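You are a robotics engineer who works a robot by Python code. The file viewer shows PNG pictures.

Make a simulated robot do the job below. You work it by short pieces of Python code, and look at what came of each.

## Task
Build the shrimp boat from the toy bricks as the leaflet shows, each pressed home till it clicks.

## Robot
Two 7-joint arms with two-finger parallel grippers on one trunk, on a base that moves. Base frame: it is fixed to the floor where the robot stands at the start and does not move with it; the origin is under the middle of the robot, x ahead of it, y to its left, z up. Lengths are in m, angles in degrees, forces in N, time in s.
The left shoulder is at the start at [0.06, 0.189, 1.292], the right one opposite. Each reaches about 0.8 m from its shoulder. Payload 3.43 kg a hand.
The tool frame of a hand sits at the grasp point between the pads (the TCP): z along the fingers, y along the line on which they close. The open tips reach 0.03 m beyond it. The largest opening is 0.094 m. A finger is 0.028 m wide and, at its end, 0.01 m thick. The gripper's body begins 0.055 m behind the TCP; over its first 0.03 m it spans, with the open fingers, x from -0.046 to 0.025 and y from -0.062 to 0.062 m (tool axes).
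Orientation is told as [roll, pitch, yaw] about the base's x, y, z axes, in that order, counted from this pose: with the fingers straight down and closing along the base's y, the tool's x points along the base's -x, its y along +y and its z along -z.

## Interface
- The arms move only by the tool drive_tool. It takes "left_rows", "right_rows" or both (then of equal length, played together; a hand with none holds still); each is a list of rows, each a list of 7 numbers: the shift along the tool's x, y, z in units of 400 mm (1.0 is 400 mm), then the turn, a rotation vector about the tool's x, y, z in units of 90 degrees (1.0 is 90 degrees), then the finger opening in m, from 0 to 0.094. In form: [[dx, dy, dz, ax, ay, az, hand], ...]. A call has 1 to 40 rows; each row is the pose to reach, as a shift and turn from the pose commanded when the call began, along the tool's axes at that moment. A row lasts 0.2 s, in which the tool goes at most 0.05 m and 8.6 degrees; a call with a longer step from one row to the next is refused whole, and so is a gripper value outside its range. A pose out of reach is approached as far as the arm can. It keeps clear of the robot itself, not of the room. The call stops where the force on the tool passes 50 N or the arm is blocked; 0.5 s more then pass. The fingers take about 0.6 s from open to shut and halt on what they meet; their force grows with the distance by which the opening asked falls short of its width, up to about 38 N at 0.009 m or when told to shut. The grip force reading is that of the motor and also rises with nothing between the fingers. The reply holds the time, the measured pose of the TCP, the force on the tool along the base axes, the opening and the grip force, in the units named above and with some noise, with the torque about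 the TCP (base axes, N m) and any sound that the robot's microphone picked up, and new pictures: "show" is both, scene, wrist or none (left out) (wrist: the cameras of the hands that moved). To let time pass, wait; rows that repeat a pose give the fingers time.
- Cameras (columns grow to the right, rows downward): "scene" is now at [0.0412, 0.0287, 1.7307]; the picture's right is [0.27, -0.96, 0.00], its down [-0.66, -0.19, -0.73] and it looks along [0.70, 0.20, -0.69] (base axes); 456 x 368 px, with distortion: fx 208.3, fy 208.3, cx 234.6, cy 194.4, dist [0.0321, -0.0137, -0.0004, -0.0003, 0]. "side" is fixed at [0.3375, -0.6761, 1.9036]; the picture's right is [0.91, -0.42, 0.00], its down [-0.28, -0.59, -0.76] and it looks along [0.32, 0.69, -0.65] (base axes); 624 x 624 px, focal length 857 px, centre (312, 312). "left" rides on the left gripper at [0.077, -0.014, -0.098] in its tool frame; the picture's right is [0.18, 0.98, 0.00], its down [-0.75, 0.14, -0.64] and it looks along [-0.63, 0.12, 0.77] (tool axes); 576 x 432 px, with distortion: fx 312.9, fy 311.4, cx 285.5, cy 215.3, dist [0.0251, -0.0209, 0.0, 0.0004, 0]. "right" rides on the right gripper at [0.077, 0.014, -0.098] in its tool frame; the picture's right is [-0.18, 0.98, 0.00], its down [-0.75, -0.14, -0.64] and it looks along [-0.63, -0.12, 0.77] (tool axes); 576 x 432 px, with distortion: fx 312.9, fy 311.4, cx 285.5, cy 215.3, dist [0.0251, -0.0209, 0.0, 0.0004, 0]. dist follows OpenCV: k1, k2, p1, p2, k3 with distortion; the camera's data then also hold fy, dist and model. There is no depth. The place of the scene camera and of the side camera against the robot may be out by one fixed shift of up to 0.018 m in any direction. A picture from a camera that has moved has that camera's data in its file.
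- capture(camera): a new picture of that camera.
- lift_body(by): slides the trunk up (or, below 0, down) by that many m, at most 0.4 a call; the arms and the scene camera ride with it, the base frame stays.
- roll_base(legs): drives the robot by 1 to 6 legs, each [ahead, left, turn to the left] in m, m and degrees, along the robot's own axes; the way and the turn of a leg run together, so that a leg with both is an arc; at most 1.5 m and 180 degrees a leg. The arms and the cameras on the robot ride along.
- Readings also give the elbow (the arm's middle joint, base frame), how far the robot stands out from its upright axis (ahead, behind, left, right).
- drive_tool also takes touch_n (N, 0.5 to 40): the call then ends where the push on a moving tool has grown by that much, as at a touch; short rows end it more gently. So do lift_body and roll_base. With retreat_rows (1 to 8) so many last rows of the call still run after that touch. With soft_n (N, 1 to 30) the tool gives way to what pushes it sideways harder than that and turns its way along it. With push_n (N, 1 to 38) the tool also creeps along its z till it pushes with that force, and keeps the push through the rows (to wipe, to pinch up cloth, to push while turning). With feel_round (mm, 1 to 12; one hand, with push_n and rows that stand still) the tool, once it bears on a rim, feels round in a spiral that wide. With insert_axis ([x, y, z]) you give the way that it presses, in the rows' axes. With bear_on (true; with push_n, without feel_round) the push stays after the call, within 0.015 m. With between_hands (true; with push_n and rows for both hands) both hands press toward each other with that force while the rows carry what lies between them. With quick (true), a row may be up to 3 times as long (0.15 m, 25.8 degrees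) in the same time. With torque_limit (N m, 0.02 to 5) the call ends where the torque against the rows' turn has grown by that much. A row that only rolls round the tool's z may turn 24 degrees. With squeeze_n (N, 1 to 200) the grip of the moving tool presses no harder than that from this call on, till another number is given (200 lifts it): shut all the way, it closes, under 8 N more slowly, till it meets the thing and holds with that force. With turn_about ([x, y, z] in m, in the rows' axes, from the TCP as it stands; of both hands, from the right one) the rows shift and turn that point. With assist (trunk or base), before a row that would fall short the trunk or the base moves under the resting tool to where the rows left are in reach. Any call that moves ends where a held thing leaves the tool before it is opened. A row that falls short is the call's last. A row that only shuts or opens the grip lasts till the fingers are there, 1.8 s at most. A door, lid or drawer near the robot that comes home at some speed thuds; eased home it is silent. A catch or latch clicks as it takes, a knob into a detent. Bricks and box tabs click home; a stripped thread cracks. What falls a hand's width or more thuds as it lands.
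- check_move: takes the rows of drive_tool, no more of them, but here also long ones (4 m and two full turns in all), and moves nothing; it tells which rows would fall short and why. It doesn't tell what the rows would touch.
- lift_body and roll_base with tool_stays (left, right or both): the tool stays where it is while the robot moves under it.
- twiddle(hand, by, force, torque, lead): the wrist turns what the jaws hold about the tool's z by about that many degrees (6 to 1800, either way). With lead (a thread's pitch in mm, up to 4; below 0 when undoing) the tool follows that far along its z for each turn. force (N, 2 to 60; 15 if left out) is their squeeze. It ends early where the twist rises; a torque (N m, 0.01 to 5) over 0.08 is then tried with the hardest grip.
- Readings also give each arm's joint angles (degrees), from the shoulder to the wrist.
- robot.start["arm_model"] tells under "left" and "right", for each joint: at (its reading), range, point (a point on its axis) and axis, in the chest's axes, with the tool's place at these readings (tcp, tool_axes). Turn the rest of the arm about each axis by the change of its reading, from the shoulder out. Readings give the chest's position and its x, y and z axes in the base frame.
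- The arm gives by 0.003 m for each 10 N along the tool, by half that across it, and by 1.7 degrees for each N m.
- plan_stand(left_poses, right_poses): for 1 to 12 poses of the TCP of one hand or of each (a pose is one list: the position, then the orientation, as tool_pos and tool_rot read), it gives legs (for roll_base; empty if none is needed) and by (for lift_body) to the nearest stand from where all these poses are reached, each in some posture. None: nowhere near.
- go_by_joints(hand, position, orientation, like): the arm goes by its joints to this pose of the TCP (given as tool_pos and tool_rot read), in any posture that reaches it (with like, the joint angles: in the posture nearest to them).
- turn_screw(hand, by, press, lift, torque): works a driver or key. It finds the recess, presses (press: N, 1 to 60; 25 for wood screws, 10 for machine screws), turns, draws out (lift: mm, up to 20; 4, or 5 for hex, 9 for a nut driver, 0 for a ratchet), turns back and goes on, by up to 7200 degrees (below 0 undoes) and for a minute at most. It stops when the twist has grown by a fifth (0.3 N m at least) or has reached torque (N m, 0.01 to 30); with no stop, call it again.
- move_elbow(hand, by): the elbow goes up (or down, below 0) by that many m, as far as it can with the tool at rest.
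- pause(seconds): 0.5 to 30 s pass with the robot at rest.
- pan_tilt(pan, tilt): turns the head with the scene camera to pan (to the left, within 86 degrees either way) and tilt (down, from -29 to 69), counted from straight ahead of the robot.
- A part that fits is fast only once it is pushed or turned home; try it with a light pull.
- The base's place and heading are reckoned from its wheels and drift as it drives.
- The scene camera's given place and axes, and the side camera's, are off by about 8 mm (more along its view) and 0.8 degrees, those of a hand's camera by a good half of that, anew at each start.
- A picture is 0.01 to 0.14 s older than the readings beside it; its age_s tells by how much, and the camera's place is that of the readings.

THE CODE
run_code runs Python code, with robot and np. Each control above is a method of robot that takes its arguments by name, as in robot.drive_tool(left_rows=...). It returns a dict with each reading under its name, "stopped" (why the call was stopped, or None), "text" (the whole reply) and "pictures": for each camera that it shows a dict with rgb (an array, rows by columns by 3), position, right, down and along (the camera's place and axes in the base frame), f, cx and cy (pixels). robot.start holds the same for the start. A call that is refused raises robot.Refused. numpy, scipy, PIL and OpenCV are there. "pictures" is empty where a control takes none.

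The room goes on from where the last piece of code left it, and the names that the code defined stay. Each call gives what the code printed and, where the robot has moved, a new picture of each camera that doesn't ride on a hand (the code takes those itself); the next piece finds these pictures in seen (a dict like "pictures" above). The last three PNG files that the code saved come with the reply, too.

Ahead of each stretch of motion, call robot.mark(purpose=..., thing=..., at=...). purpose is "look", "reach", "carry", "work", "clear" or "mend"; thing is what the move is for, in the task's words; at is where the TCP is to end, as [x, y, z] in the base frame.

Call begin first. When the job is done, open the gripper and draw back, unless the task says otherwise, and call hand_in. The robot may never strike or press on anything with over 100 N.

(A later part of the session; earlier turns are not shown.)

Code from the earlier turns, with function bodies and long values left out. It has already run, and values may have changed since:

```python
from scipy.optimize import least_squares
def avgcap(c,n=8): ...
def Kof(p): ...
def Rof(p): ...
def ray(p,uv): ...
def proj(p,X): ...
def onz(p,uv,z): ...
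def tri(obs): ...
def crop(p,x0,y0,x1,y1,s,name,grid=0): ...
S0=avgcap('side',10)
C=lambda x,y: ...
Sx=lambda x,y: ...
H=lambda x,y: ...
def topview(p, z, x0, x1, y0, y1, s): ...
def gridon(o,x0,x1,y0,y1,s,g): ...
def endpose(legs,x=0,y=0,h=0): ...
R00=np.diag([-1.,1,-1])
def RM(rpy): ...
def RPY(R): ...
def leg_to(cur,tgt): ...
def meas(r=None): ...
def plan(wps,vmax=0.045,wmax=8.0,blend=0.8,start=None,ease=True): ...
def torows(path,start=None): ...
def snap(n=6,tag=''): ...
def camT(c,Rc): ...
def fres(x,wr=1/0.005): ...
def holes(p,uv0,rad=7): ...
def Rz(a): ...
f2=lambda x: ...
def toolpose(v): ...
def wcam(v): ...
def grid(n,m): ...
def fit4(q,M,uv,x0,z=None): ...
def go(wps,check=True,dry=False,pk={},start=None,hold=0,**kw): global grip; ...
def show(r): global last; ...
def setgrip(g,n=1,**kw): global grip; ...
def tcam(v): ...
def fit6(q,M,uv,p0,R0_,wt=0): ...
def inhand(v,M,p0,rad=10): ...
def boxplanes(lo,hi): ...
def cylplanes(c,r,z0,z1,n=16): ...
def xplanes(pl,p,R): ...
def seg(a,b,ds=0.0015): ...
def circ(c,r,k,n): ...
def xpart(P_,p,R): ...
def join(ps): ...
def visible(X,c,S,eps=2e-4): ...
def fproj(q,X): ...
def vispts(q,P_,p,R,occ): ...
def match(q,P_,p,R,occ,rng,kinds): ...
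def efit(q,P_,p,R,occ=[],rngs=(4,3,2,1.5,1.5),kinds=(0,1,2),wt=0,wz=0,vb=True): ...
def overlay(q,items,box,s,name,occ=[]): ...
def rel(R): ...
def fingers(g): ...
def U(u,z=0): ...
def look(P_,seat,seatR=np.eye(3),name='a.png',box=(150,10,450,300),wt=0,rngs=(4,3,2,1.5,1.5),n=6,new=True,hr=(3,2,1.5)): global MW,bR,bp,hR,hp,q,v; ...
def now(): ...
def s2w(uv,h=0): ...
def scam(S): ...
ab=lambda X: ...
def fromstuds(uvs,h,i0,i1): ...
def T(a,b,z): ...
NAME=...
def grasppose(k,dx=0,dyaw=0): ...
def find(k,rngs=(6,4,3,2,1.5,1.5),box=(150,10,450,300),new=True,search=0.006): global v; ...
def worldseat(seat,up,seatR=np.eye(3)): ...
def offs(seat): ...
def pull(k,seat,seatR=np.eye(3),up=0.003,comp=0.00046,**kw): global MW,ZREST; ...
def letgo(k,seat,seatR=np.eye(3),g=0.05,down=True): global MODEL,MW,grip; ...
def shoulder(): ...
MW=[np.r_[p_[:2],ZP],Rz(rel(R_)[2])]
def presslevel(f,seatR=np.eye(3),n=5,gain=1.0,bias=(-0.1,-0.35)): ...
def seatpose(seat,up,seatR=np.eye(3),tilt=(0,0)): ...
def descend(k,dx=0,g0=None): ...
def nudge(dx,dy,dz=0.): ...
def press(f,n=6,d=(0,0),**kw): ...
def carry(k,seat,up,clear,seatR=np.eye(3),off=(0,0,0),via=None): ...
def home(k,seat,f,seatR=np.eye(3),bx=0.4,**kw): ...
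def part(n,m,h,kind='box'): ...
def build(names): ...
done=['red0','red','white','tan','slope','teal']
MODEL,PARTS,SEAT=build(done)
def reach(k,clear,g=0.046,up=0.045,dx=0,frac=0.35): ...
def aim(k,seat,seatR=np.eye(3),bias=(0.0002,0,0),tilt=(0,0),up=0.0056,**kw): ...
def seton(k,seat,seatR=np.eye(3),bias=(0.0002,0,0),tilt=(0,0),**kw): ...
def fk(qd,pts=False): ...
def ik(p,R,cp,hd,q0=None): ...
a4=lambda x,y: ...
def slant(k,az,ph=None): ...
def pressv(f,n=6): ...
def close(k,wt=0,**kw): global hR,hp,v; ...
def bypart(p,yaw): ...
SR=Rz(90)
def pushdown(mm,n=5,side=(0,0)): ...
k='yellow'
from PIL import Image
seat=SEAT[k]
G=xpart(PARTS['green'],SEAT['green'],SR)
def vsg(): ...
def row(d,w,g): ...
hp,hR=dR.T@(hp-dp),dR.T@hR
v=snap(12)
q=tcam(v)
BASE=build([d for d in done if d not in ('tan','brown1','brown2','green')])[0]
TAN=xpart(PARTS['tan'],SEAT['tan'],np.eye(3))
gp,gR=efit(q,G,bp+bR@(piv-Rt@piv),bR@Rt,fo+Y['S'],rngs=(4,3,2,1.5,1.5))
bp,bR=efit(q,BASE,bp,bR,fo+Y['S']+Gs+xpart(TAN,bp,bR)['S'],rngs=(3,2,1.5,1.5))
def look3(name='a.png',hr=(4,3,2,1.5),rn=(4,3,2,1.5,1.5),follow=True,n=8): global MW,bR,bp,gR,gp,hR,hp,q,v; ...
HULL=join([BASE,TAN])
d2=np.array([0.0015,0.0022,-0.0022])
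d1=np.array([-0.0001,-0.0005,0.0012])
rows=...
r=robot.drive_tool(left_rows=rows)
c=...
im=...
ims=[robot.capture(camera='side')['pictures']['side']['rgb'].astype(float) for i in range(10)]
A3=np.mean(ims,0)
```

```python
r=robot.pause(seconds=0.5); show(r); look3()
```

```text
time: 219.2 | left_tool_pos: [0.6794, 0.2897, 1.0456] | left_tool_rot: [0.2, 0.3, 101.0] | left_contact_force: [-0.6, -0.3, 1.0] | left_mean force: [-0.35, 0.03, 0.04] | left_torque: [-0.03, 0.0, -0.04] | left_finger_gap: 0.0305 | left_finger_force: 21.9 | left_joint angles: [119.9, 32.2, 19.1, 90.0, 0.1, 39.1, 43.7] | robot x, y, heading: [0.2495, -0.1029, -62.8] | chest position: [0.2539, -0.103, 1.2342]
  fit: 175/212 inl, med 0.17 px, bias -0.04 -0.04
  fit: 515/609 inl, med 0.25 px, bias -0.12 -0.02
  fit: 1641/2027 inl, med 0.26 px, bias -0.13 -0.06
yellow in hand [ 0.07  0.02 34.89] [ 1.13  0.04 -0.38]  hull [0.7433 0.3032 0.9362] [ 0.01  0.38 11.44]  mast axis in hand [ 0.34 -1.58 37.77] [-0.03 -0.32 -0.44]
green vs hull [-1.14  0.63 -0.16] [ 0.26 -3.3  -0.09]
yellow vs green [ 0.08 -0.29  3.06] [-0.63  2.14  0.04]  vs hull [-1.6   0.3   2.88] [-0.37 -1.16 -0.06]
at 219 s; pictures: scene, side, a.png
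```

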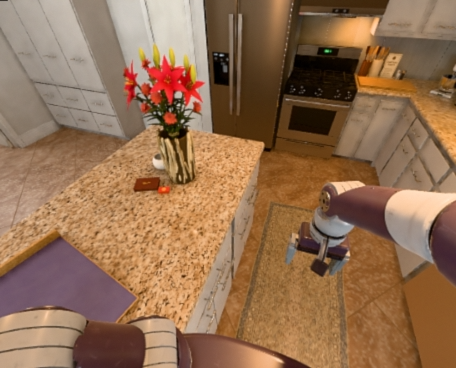

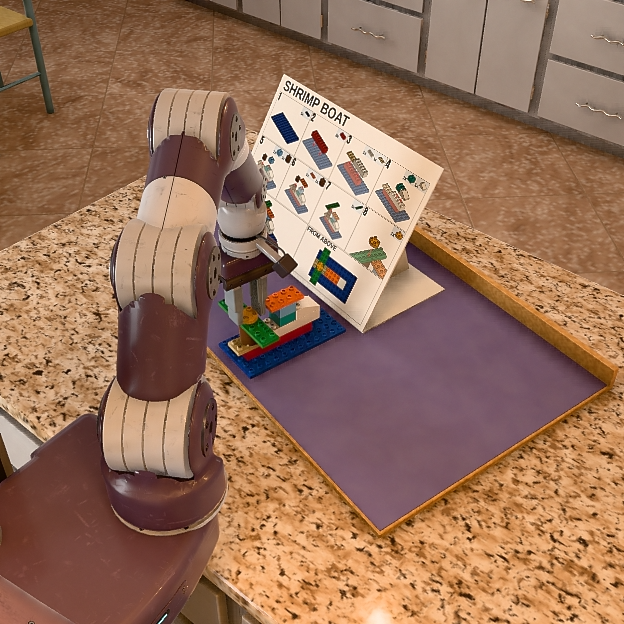

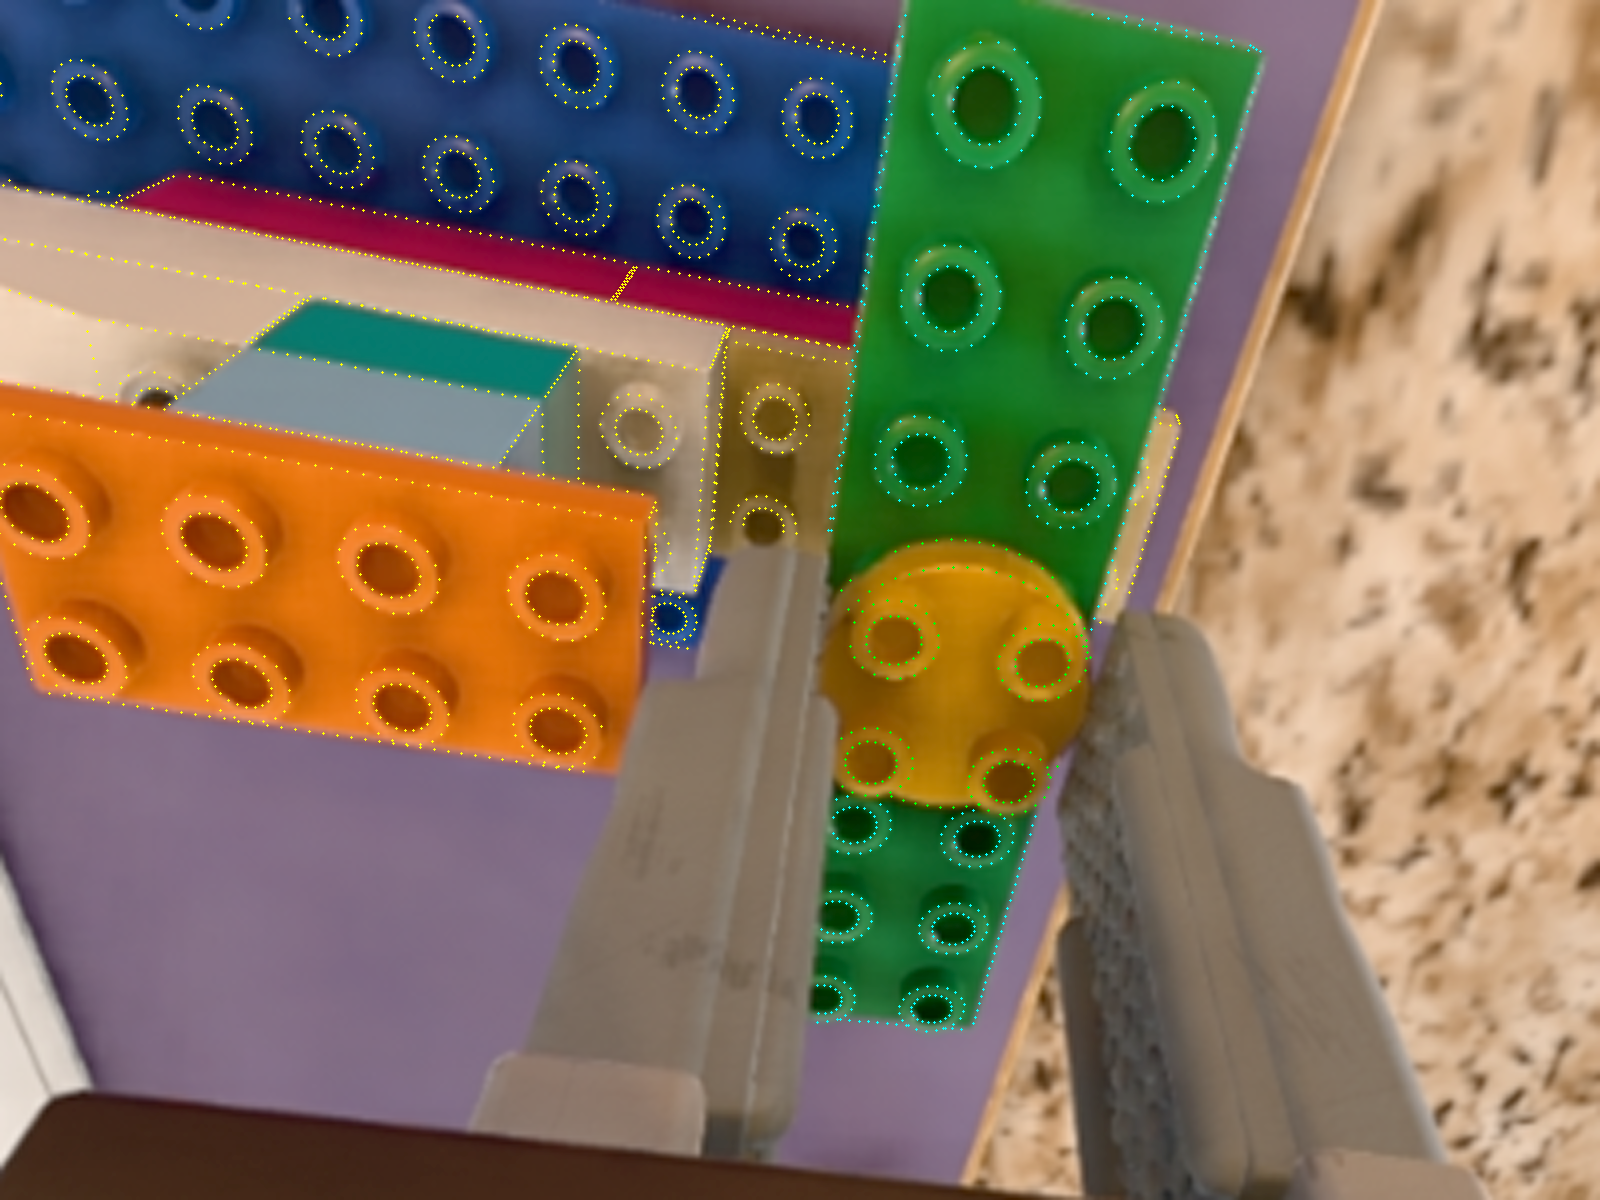

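```python
d2=np.array([0.0001,-0.0009,-0.0108])
tp,tR=now()
robot.mark(purpose='mend',thing=NAME[k]+' and mast (fingertips onto its studs)',at=(tp+tR@d2).tolist())
rows=[row([0,0,0],[0,0,0],0.035),row(d2*[0,0.2,0.5],[0,0,0],0.035),row(d2,[0,0,0],0.035),row(d2,[0,0,0],0.035),row(d2,[0,0,0],0.010)]
r=robot.drive_tool(left_rows=rows); grip=0.010; show(r)
v0=v; look3()
```

```text
time: 220.8 | left_tool_pos: [0.6799, 0.2887, 1.0559] | left_tool_rot: [0.3, 0.4, 101.0] | left_contact_force: [-0.1, 0.5, 0.3] | left_mean force: [-0.16, -0.09, 0.24] | left_torque: [-0.02, 0.03, 0.02] | left_finger_gap: 0.009 | left_finger_force: 0.1 | left_joint angles: [119.8, 31.3, 18.4, 89.9, 0.1, 40.8, 43.9] | robot x, y, heading: [0.2495, -0.1029, -62.8] | chest position: [0.254, -0.103, 1.2342]
  fit: 30/48 inl, med 0.26 px, bias 0.03 0.03
  fit: 314/370 inl, med 0.27 px, bias -0.11 0.03
  fit: 1787/2194 inl, med 0.26 px, bias -0.13 -0.06
yellow in hand [ 0.1   0.9  44.02] [ 5.49 -5.13 -4.38]  hull [0.7438 0.3032 0.9367] [-0.05  0.26 11.48]  mast axis in hand [ 0.15 -0.55 48.59] [ 0.08 -0.39 -0.42]
green vs hull [-1.13  0.82  0.16] [ 1.13 -3.67 -0.07]
yellow vs green [ 0.38 -0.52  4.42] [ 3.72 -1.71  3.95]  vs hull [-1.44  0.09  4.56] [ 4.72 -5.42  3.98]
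at 221 s; pictures: scene, side, a.png
```

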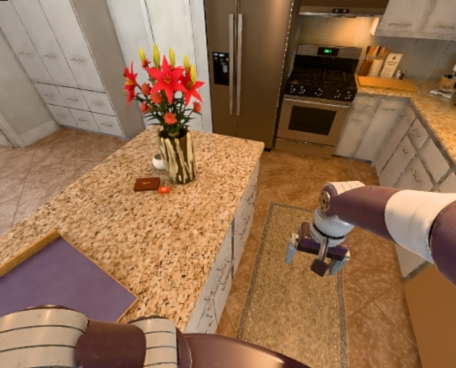

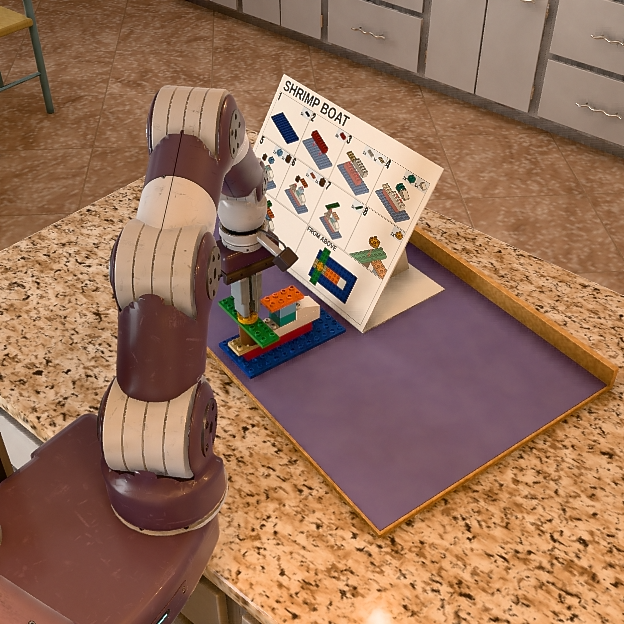

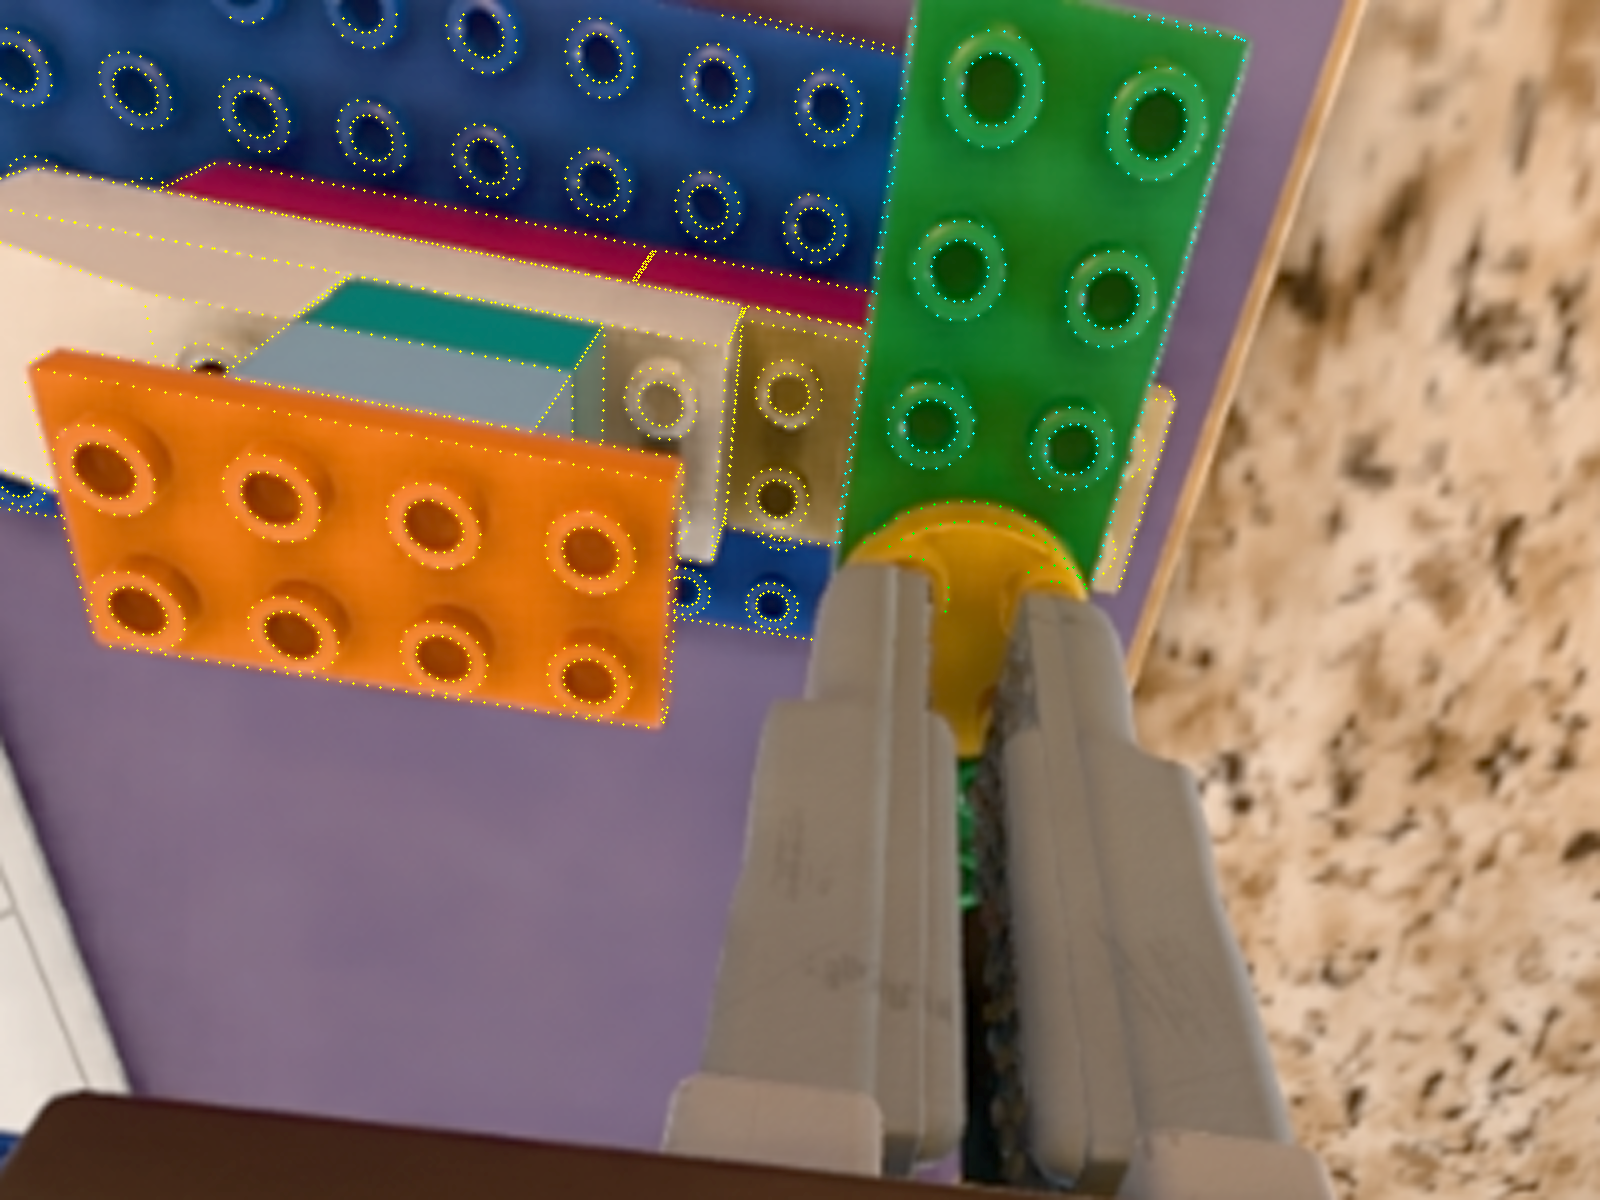

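```python
def look4(name='a.png',rn=(4,3,2,1.5,1.5),n=8,zs=(0.0,0.0015,0.003)):
    """green and hull each by itself; the half-hidden yellow is kept level"""
    global v,q,hp,hR,gp,gR,bp,bR,MW
    t0,R0_=toolpose(v); v=snap(n); q=tcam(v); t1,R1_=toolpose(v); fo=fingers(v['gap'])
    mv=lambda p,R:(R1_.T@(t0+R0_@p-t1),R1_.T@R0_@R)
    gp,gR=mv(gp,gR); bp,bR=mv(bp,bR); Ys=xpart(PARTS[k],gp+gR@(seat+[0,0,0.001]),bR@SR)['S']
    gp,gR=efit(q,G,gp,gR,fo+Ys,rngs=rn)
    bp,bR=efit(q,HULL,bp,bR,fo+Ys+xpart(G,gp,gR)['S'],rngs=rn); MW=[t1+R1_@bp,R1_@bR]
    print('hull',MW[0],rel(MW[1]),' mast axis in hand',((bp+bR@seat)*1e3).round(2),rel(bR@SR@R00))
    print('green top vs hull',((bR.T@(gp+gR@seat-bp)-seat)*1e3).round(2),rel(bR.T@gR))
    hR=bR@SR; z=0.0015
    for rng in (4,3,2):
        hp=gp+gR@seat+bR@[0,0,z]; idx,tg_,nr,w,n_=match(q,PARTS[k],hp,hR,fo,rng,(0,1,2)); X=PARTS[k]['E'][idx,:3]
        s=least_squares(lambda x:((fproj(q,X@hR.T+gp+gR@seat+bR@[x[1]*1e-3,0,x[0]*1e-3])-tg_)*nr).sum(1)*w,[z*1e3,0],loss='soft_l1',f_scale=0.3); z=s.x[0]*1e-3
    hp=gp+gR@seat+bR@[s.x[1]*1e-3,0,z]; print('yellow over green: height %.2f, along %.2f (%d pts)'%(s.x[0],s.x[1],len(idx)))
    if name: overlay(q,[(HULL,bp,bR),(G,gp,gR),(PARTS[k],hp,hR)],(50,0,450,300),4,name,fo)
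look4(None)
assert abs(offs(seat)[2]-3)<1.3
tp,tR=now()
robot.mark(purpose='work',thing=NAME[k]+' and mast (press home)',at=(tp-[0,0,0.0065]).tolist())
rows=[row([0,0,z],[0,0,0],0.010) for z in (0.002,0.004,0.006,0.008)]
r=robot.drive_tool(left_rows=rows,touch_n=3); show(r); look4()
```

```text
fit: 317/372 inl, med 0.26 px, bias -0.12 0.02
  fit: 1790/2194 inl, med 0.26 px, bias -0.13 -0.06
hull [0.7438 0.3032 0.9367] [-0.05  0.27 11.48]  mast axis in hand [ 0.16 -0.55 48.58] [ 0.08 -0.39 -0.43]
green top vs hull [-1.53  0.71  0.2 ] [ 1.19 -3.64 -0.1 ]
yellow over green: height 1.63, along -0.23 (46 pts)
time: 222.2 | left_tool_pos: [0.6812, 0.2899, 1.0522] | left_tool_rot: [0.3, 0.4, 101.0] | left_contact_force: [0.6, 0.1, -0.3] | left_torque: [-0.02, 0.0, 0.04] | left_finger_gap: 0.009 | left_finger_force: 0.1 | left_joint angles: [119.8, 31.8, 18.6, 89.7, 0.1, 40.4, 43.9] | robot x, y, heading: [0.2495, -0.1029, -62.8] | chest position: [0.2541, -0.103, 1.2342] | stopped in row 4 (left hand): the force on the tool changed by as much as was asked; the commanded pose now lies on the row's line, as far along as the tool got
  fit: 306/371 inl, med 0.24 px, bias -0.07 0.04
  fit: 1761/2189 inl, med 0.25 px, bias -0.14 -0.05
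hull [0.7434 0.3018 0.9346] [-0.09  0.28 11.41]  mast axis in hand [ 0.78 -0.03 44.97] [ 0.05 -0.37 -0.44]
green top vs hull [-1.24  0.42  0.02] [ 0.86 -3.1  -0.12]
yellow over green: height 1.79, along -0.18 (39 pts)
at 222 s; pictures: scene, side, a.png
```

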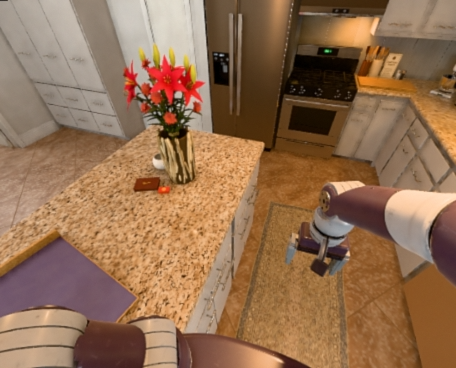

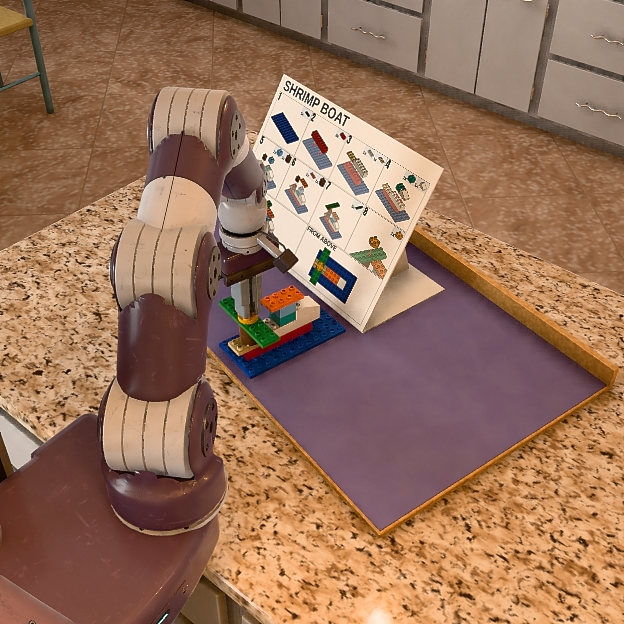

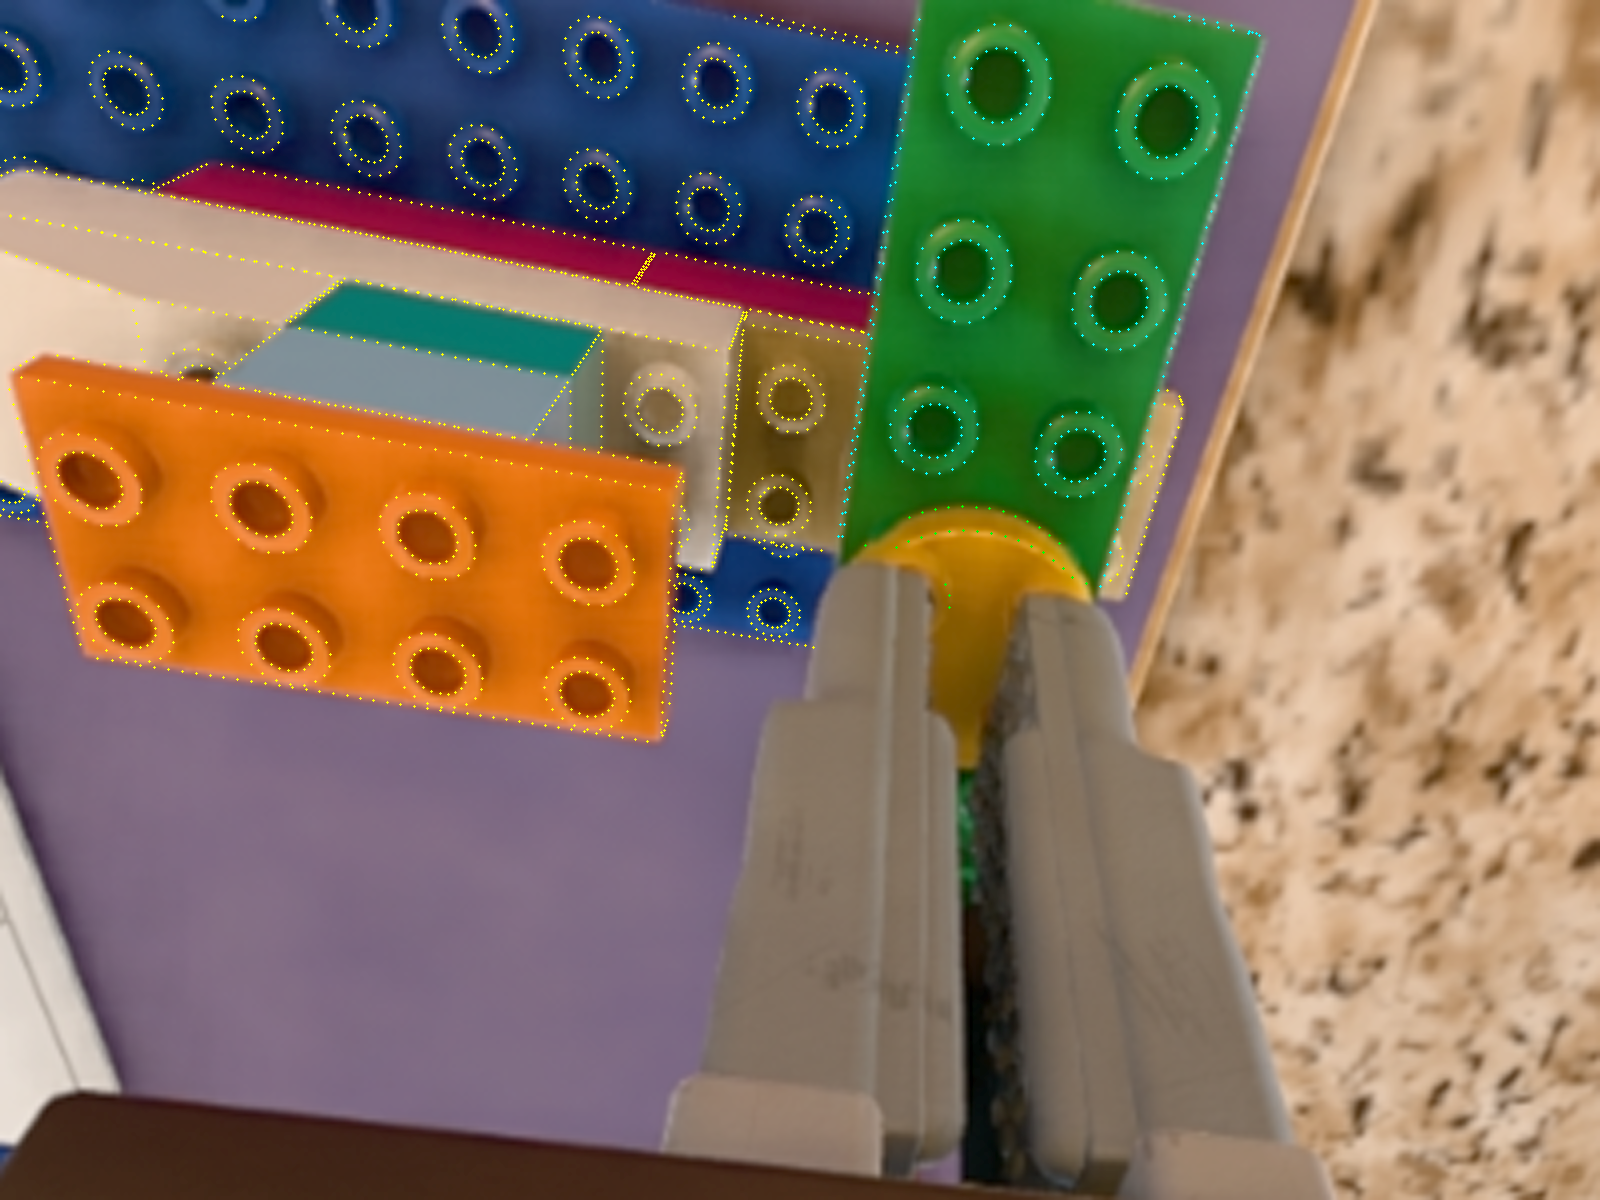

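```python
r=pushdown(15,side=(1.2,-0.4)); print(r['text'][-120:]); look4()
```

```text
time: 223.4 | left_tool_pos: [0.6805, 0.2891, 1.0486] | left_tool_rot: [-0.1, -0.1, 101.0] | left_contact_force: [-0.8, -0.8, 25.4] | left_torque: [-0.06, 0.07, -0.01] | left_finger_gap: 0.009 | left_finger_force: 0.0 | left_joint angles: [119.5, 32.6, 18.8, 89.1, -0.1, 39.4, 44.3] | robot x, y, heading: [0.2494, -0.103, -62.8] | chest position: [0.2506, -0.1048, 1.2339] | heard: click, click
, -0.8885, -0.0004], [0.8885, 0.4588, 0.0018], [-0.0015, -0.0012, 1.0]]
head pan, tilt: [15.7, 43.3]
heard: click, click
  fit: 307/368 inl, med 0.27 px, bias -0.09 0.05
  fit: 1781/2194 inl, med 0.25 px, bias -0.14 -0.06
hull [0.744  0.3026 0.937 ] [-0.02  0.31 11.51]  mast axis in hand [ 0.68  0.94 41.71] [-0.36  0.14 -0.44]
green top vs hull [-0.3   0.45 -0.77] [ 1.15 -1.79 -0.07]
yellow over green: height -0.90, along 0.06 (35 pts)
at 223 s; pictures: scene, side, a.png
```

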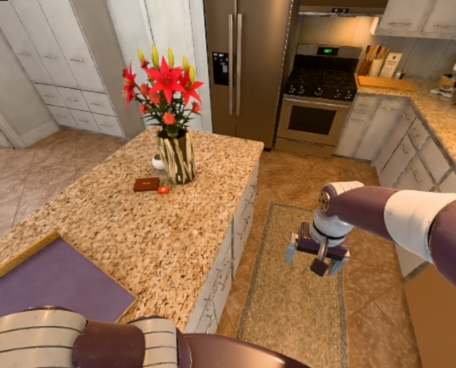

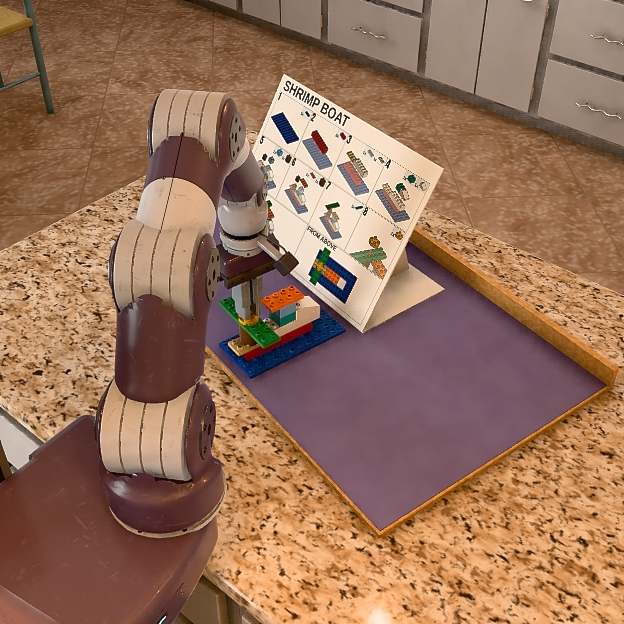

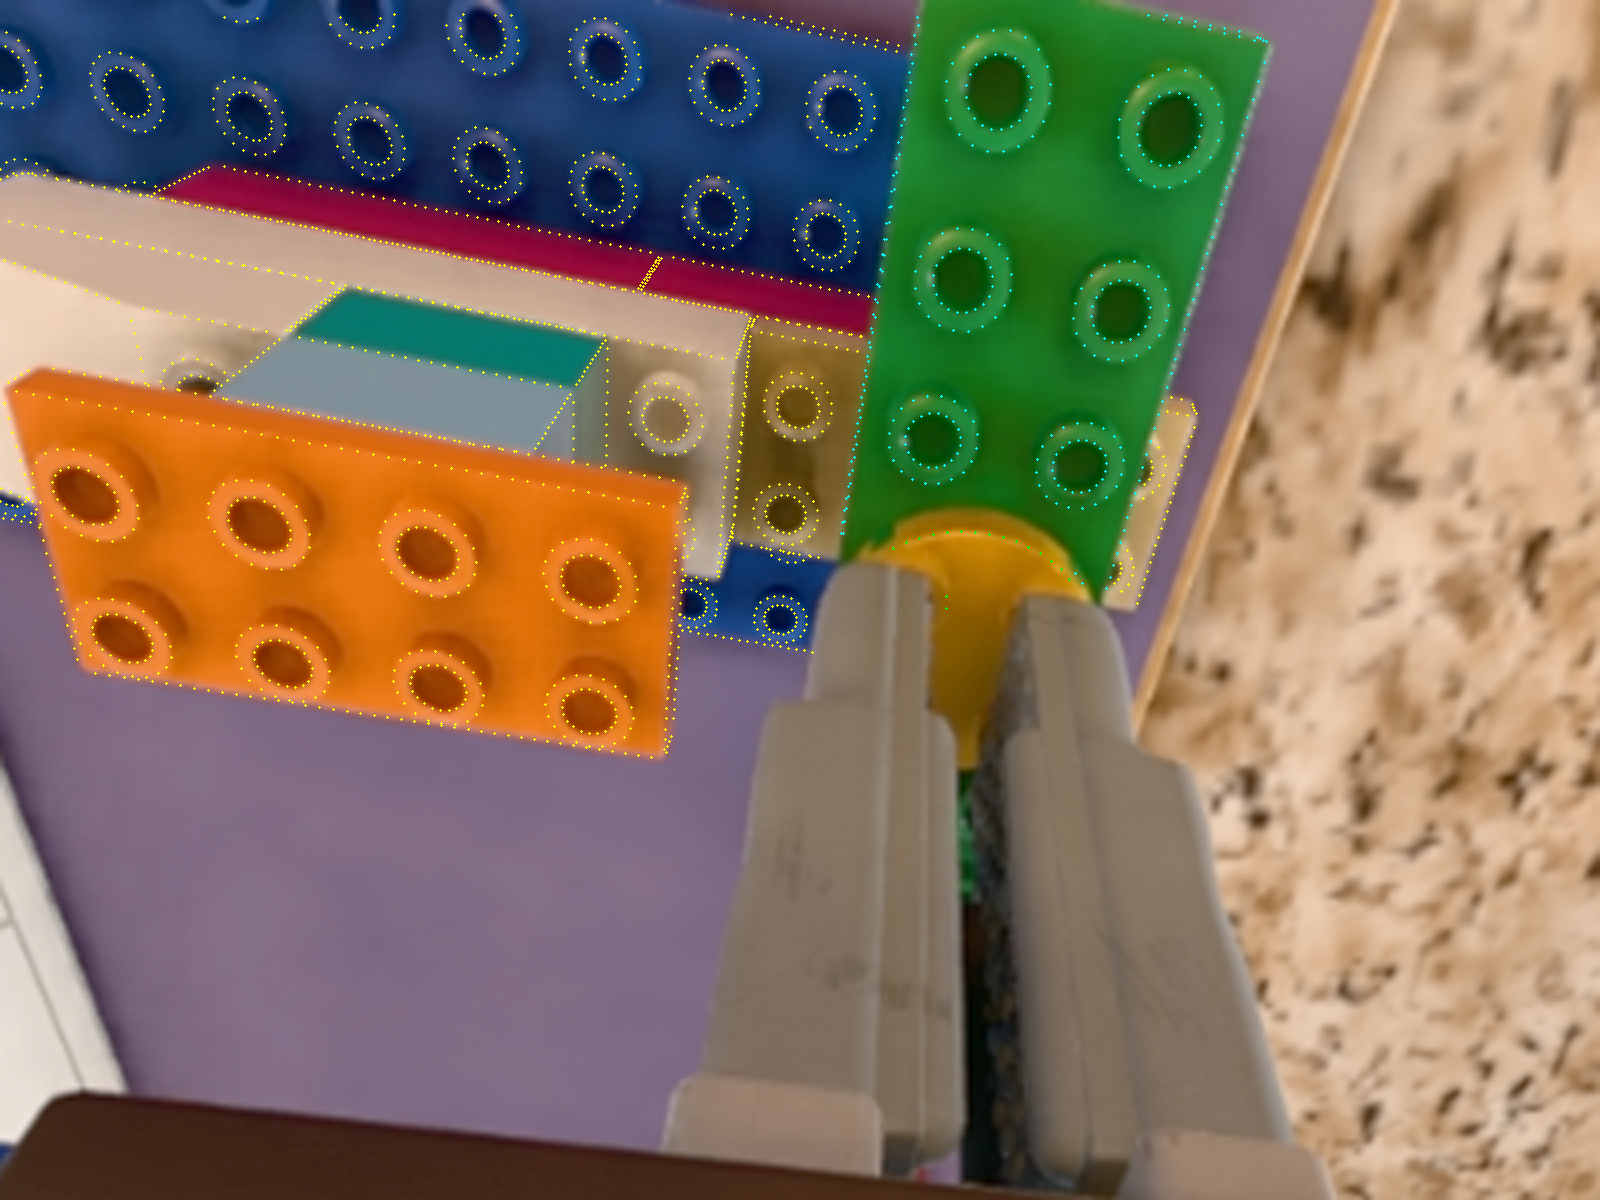

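```python
upv=bR@np.array([0,0,1.]); tp,tR=now()
robot.mark(purpose='clear',thing='shrimp boat',at=(tp+[0,0,0.04]).tolist())
rows=[row(upv*z,[0,0,0],g) for z,g in [(0.006,0.010),(0.014,0.010),(0.024,0.010),(0.036,0.03),(0.047,0.06),(0.052,0.07)]]
r=robot.drive_tool(left_rows=rows); grip=0.07; show(r); print(r['text'][-80:])
hp,hR=bp+bR@seat,bR@SR
look3(hr=(6,4,3,2,1.5),rn=(6,4,3,2,1.5,1.5))
ims=[robot.capture(camera='side')['pictures']['side']['rgb'].astype(float) for i in range(10)]
A4=np.mean(ims,0)
Image.fromarray(np.clip((A4/255)**0.75*255,0,255).astype(np.uint8)).crop((205,270,355,390)).resize((1350,1080),Image.LANCZOS).save('b.png')
```

```text
time: 225.1 | left_tool_pos: [0.6826, 0.2876, 1.0895] | left_tool_rot: [0.4, 0.2, 101.0] | left_contact_force: [-0.2, 0.4, -0.2] | left_torque: [0.02, -0.01, 0.01] | left_finger_gap: 0.0703 | left_finger_force: 0.0 | left_joint angles: [119.5, 28.3, 16.5, 89.9, -0.1, 45.6, 44.3] | robot x, y, heading: [0.2495, -0.103, -62.8] | chest position: [0.2526, -0.1024, 1.2335]
], [0.8885, 0.4589, -0.0012], [0.0009, 0.001, 1.0]]
head pan, tilt: [15.7, 43.3]
  fit: 219/246 inl, med 0.14 px, bias -0.12 -0.07
  fit: 611/717 inl, med 0.17 px, bias -0.17 -0.03
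  fit: 1813/2194 inl, med 0.22 px, bias -0.18 -0.04
yellow in hand [ 0.04  1.12 82.19] [ 0.87 -0.23 -0.33]  hull [0.7431 0.302  0.9371] [-0.02  0.31 11.51]  mast axis in hand [-0.24  1.05 82.63] [ 0.12 -0.25 -0.44]
green vs hull [-0.29  0.28 -0.55] [ 0.26 -0.03  0.04]
yellow vs green [ 0.23 -0.52  0.99] [-0.28 -0.71 -0.15]  vs hull [-0.07 -0.28  0.44] [-0.02 -0.74 -0.12]
at 225 s; pictures: scene, side, a.png, b.png
```

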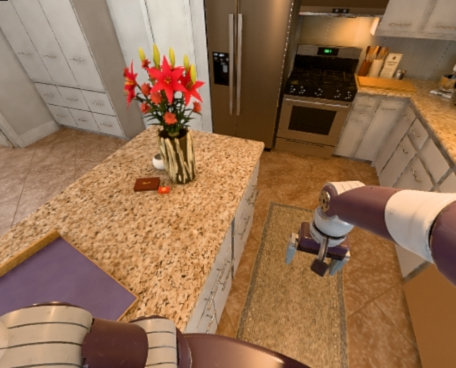

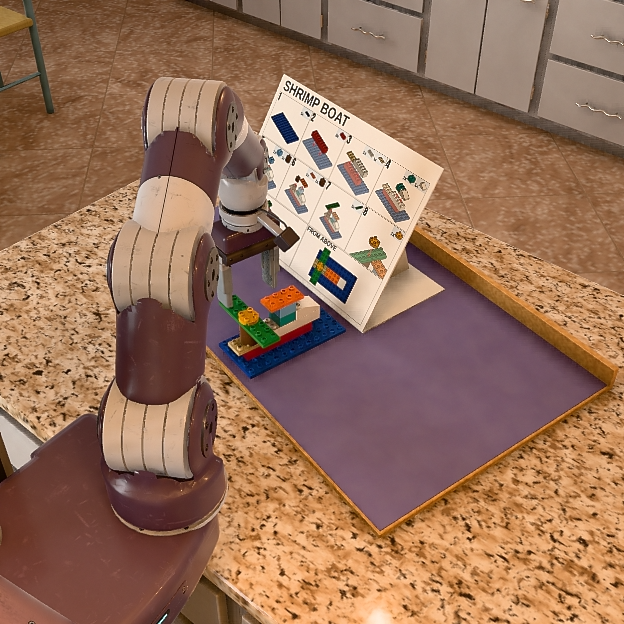

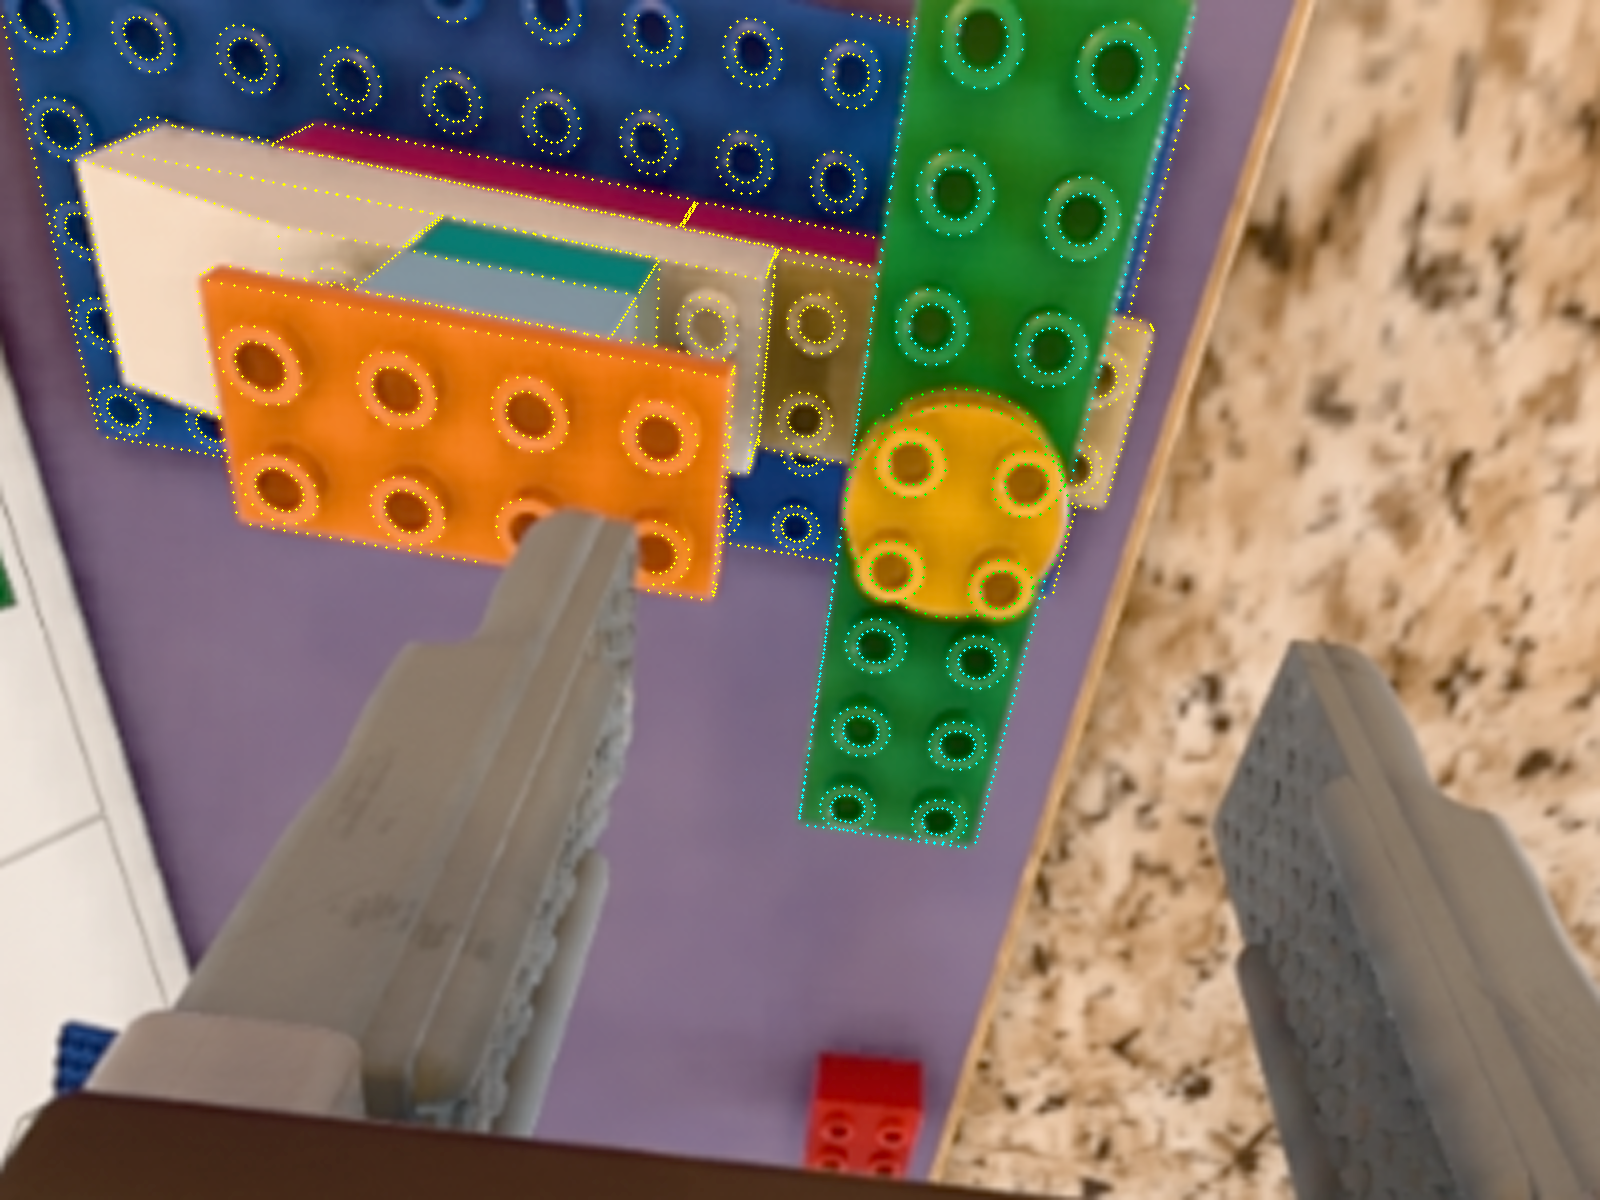

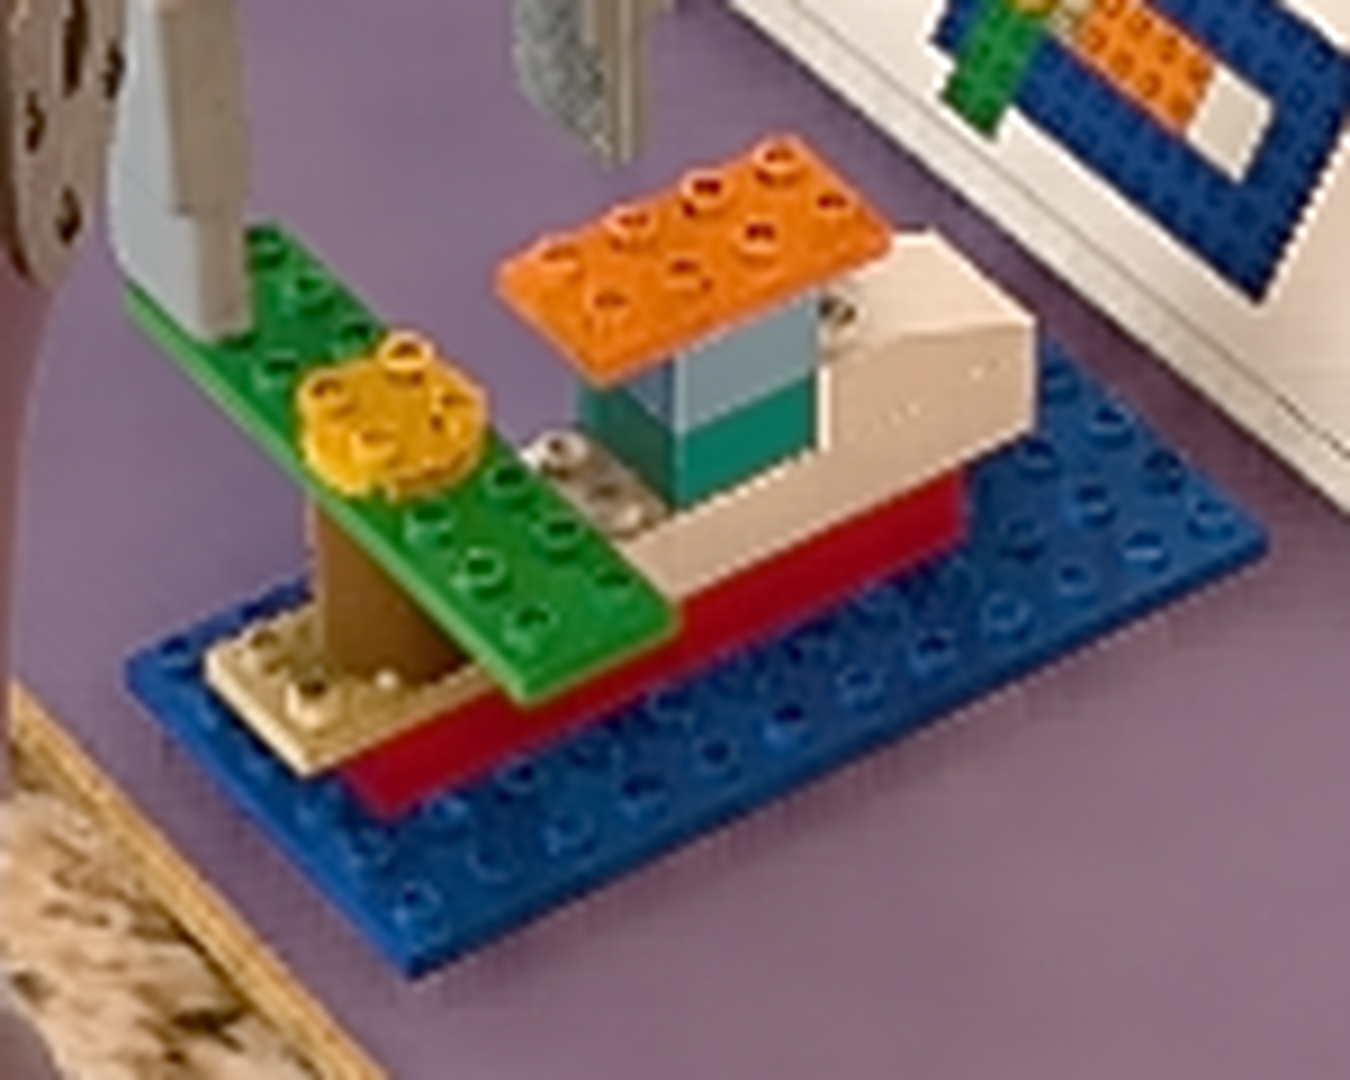

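```python
tp,tR=now(); pe=np.array([0.60,0.235,1.20])
robot.mark(purpose='clear',thing='shrimp boat',at=pe.tolist())
r=go([(tp+[-0.012,-0.006,0.05],tR,0.094,0.035),(pe,tR,0.094,0.035)]); print(r['text'][-80:])
v=snap(8); qw=wcam(v); FULL=build(done+['yellow'])[0]; tp,tR=toolpose(v); fo=[xplanes(s,tp,tR) for s in fingers(v['gap'])]
p_,R_=efit(qw,FULL,MW[0],MW[1],fo,rngs=(6,4,3,2,1.5,1.5)); print(p_,rel(R_),efit.q)
Image.fromarray(v['rgb'].astype(np.uint8)).resize((1152,864),Image.BICUBIC).save('a.png')
ims=[robot.capture(camera='side')['pictures']['side']['rgb'].astype(float) for i in range(8)]
A5=np.mean(ims,0).astype(np.uint8)
s0=S0['rgb'] if isinstance(S0,dict) else S0
Image.fromarray(np.hstack([np.asarray(s0).astype(np.uint8),A5])).save('b.png')
```

```text
check 6 every row is in reach
time: 226.7 | left_tool_pos: [0.5994, 0.2345, 1.1993] | left_tool_rot: [0.4, 0.2, 101.0] | left_contact_force: [0.0, -0.2, 0.3] | left_torque: [0.01, 0.01, -0.01] | left_finger_gap: 0.094 | left_finger_force: 0.0 | left_joint angles: [126.1, 4.9, 14.0, 106.0, -0.1, 55.3, 37.7] | robot x, y, heading: [0.2495, -0.1029, -62.8] | chest position: [0.2524, -0.1027, 1.2335]
], [0.8885, 0.4589, -0.001], [0.0007, 0.0008, 1.0]]
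head pan, tilt: [15.7, 43.3]
  fit: 3005/3679 inl, med 0.21 px, bias -0.27 0.05
[0.7429 0.3021 0.9365] [ 0.08  0.25 11.41] 0.8167980429464529
at 227 s; pictures: scene, side, a.png, b.png
```

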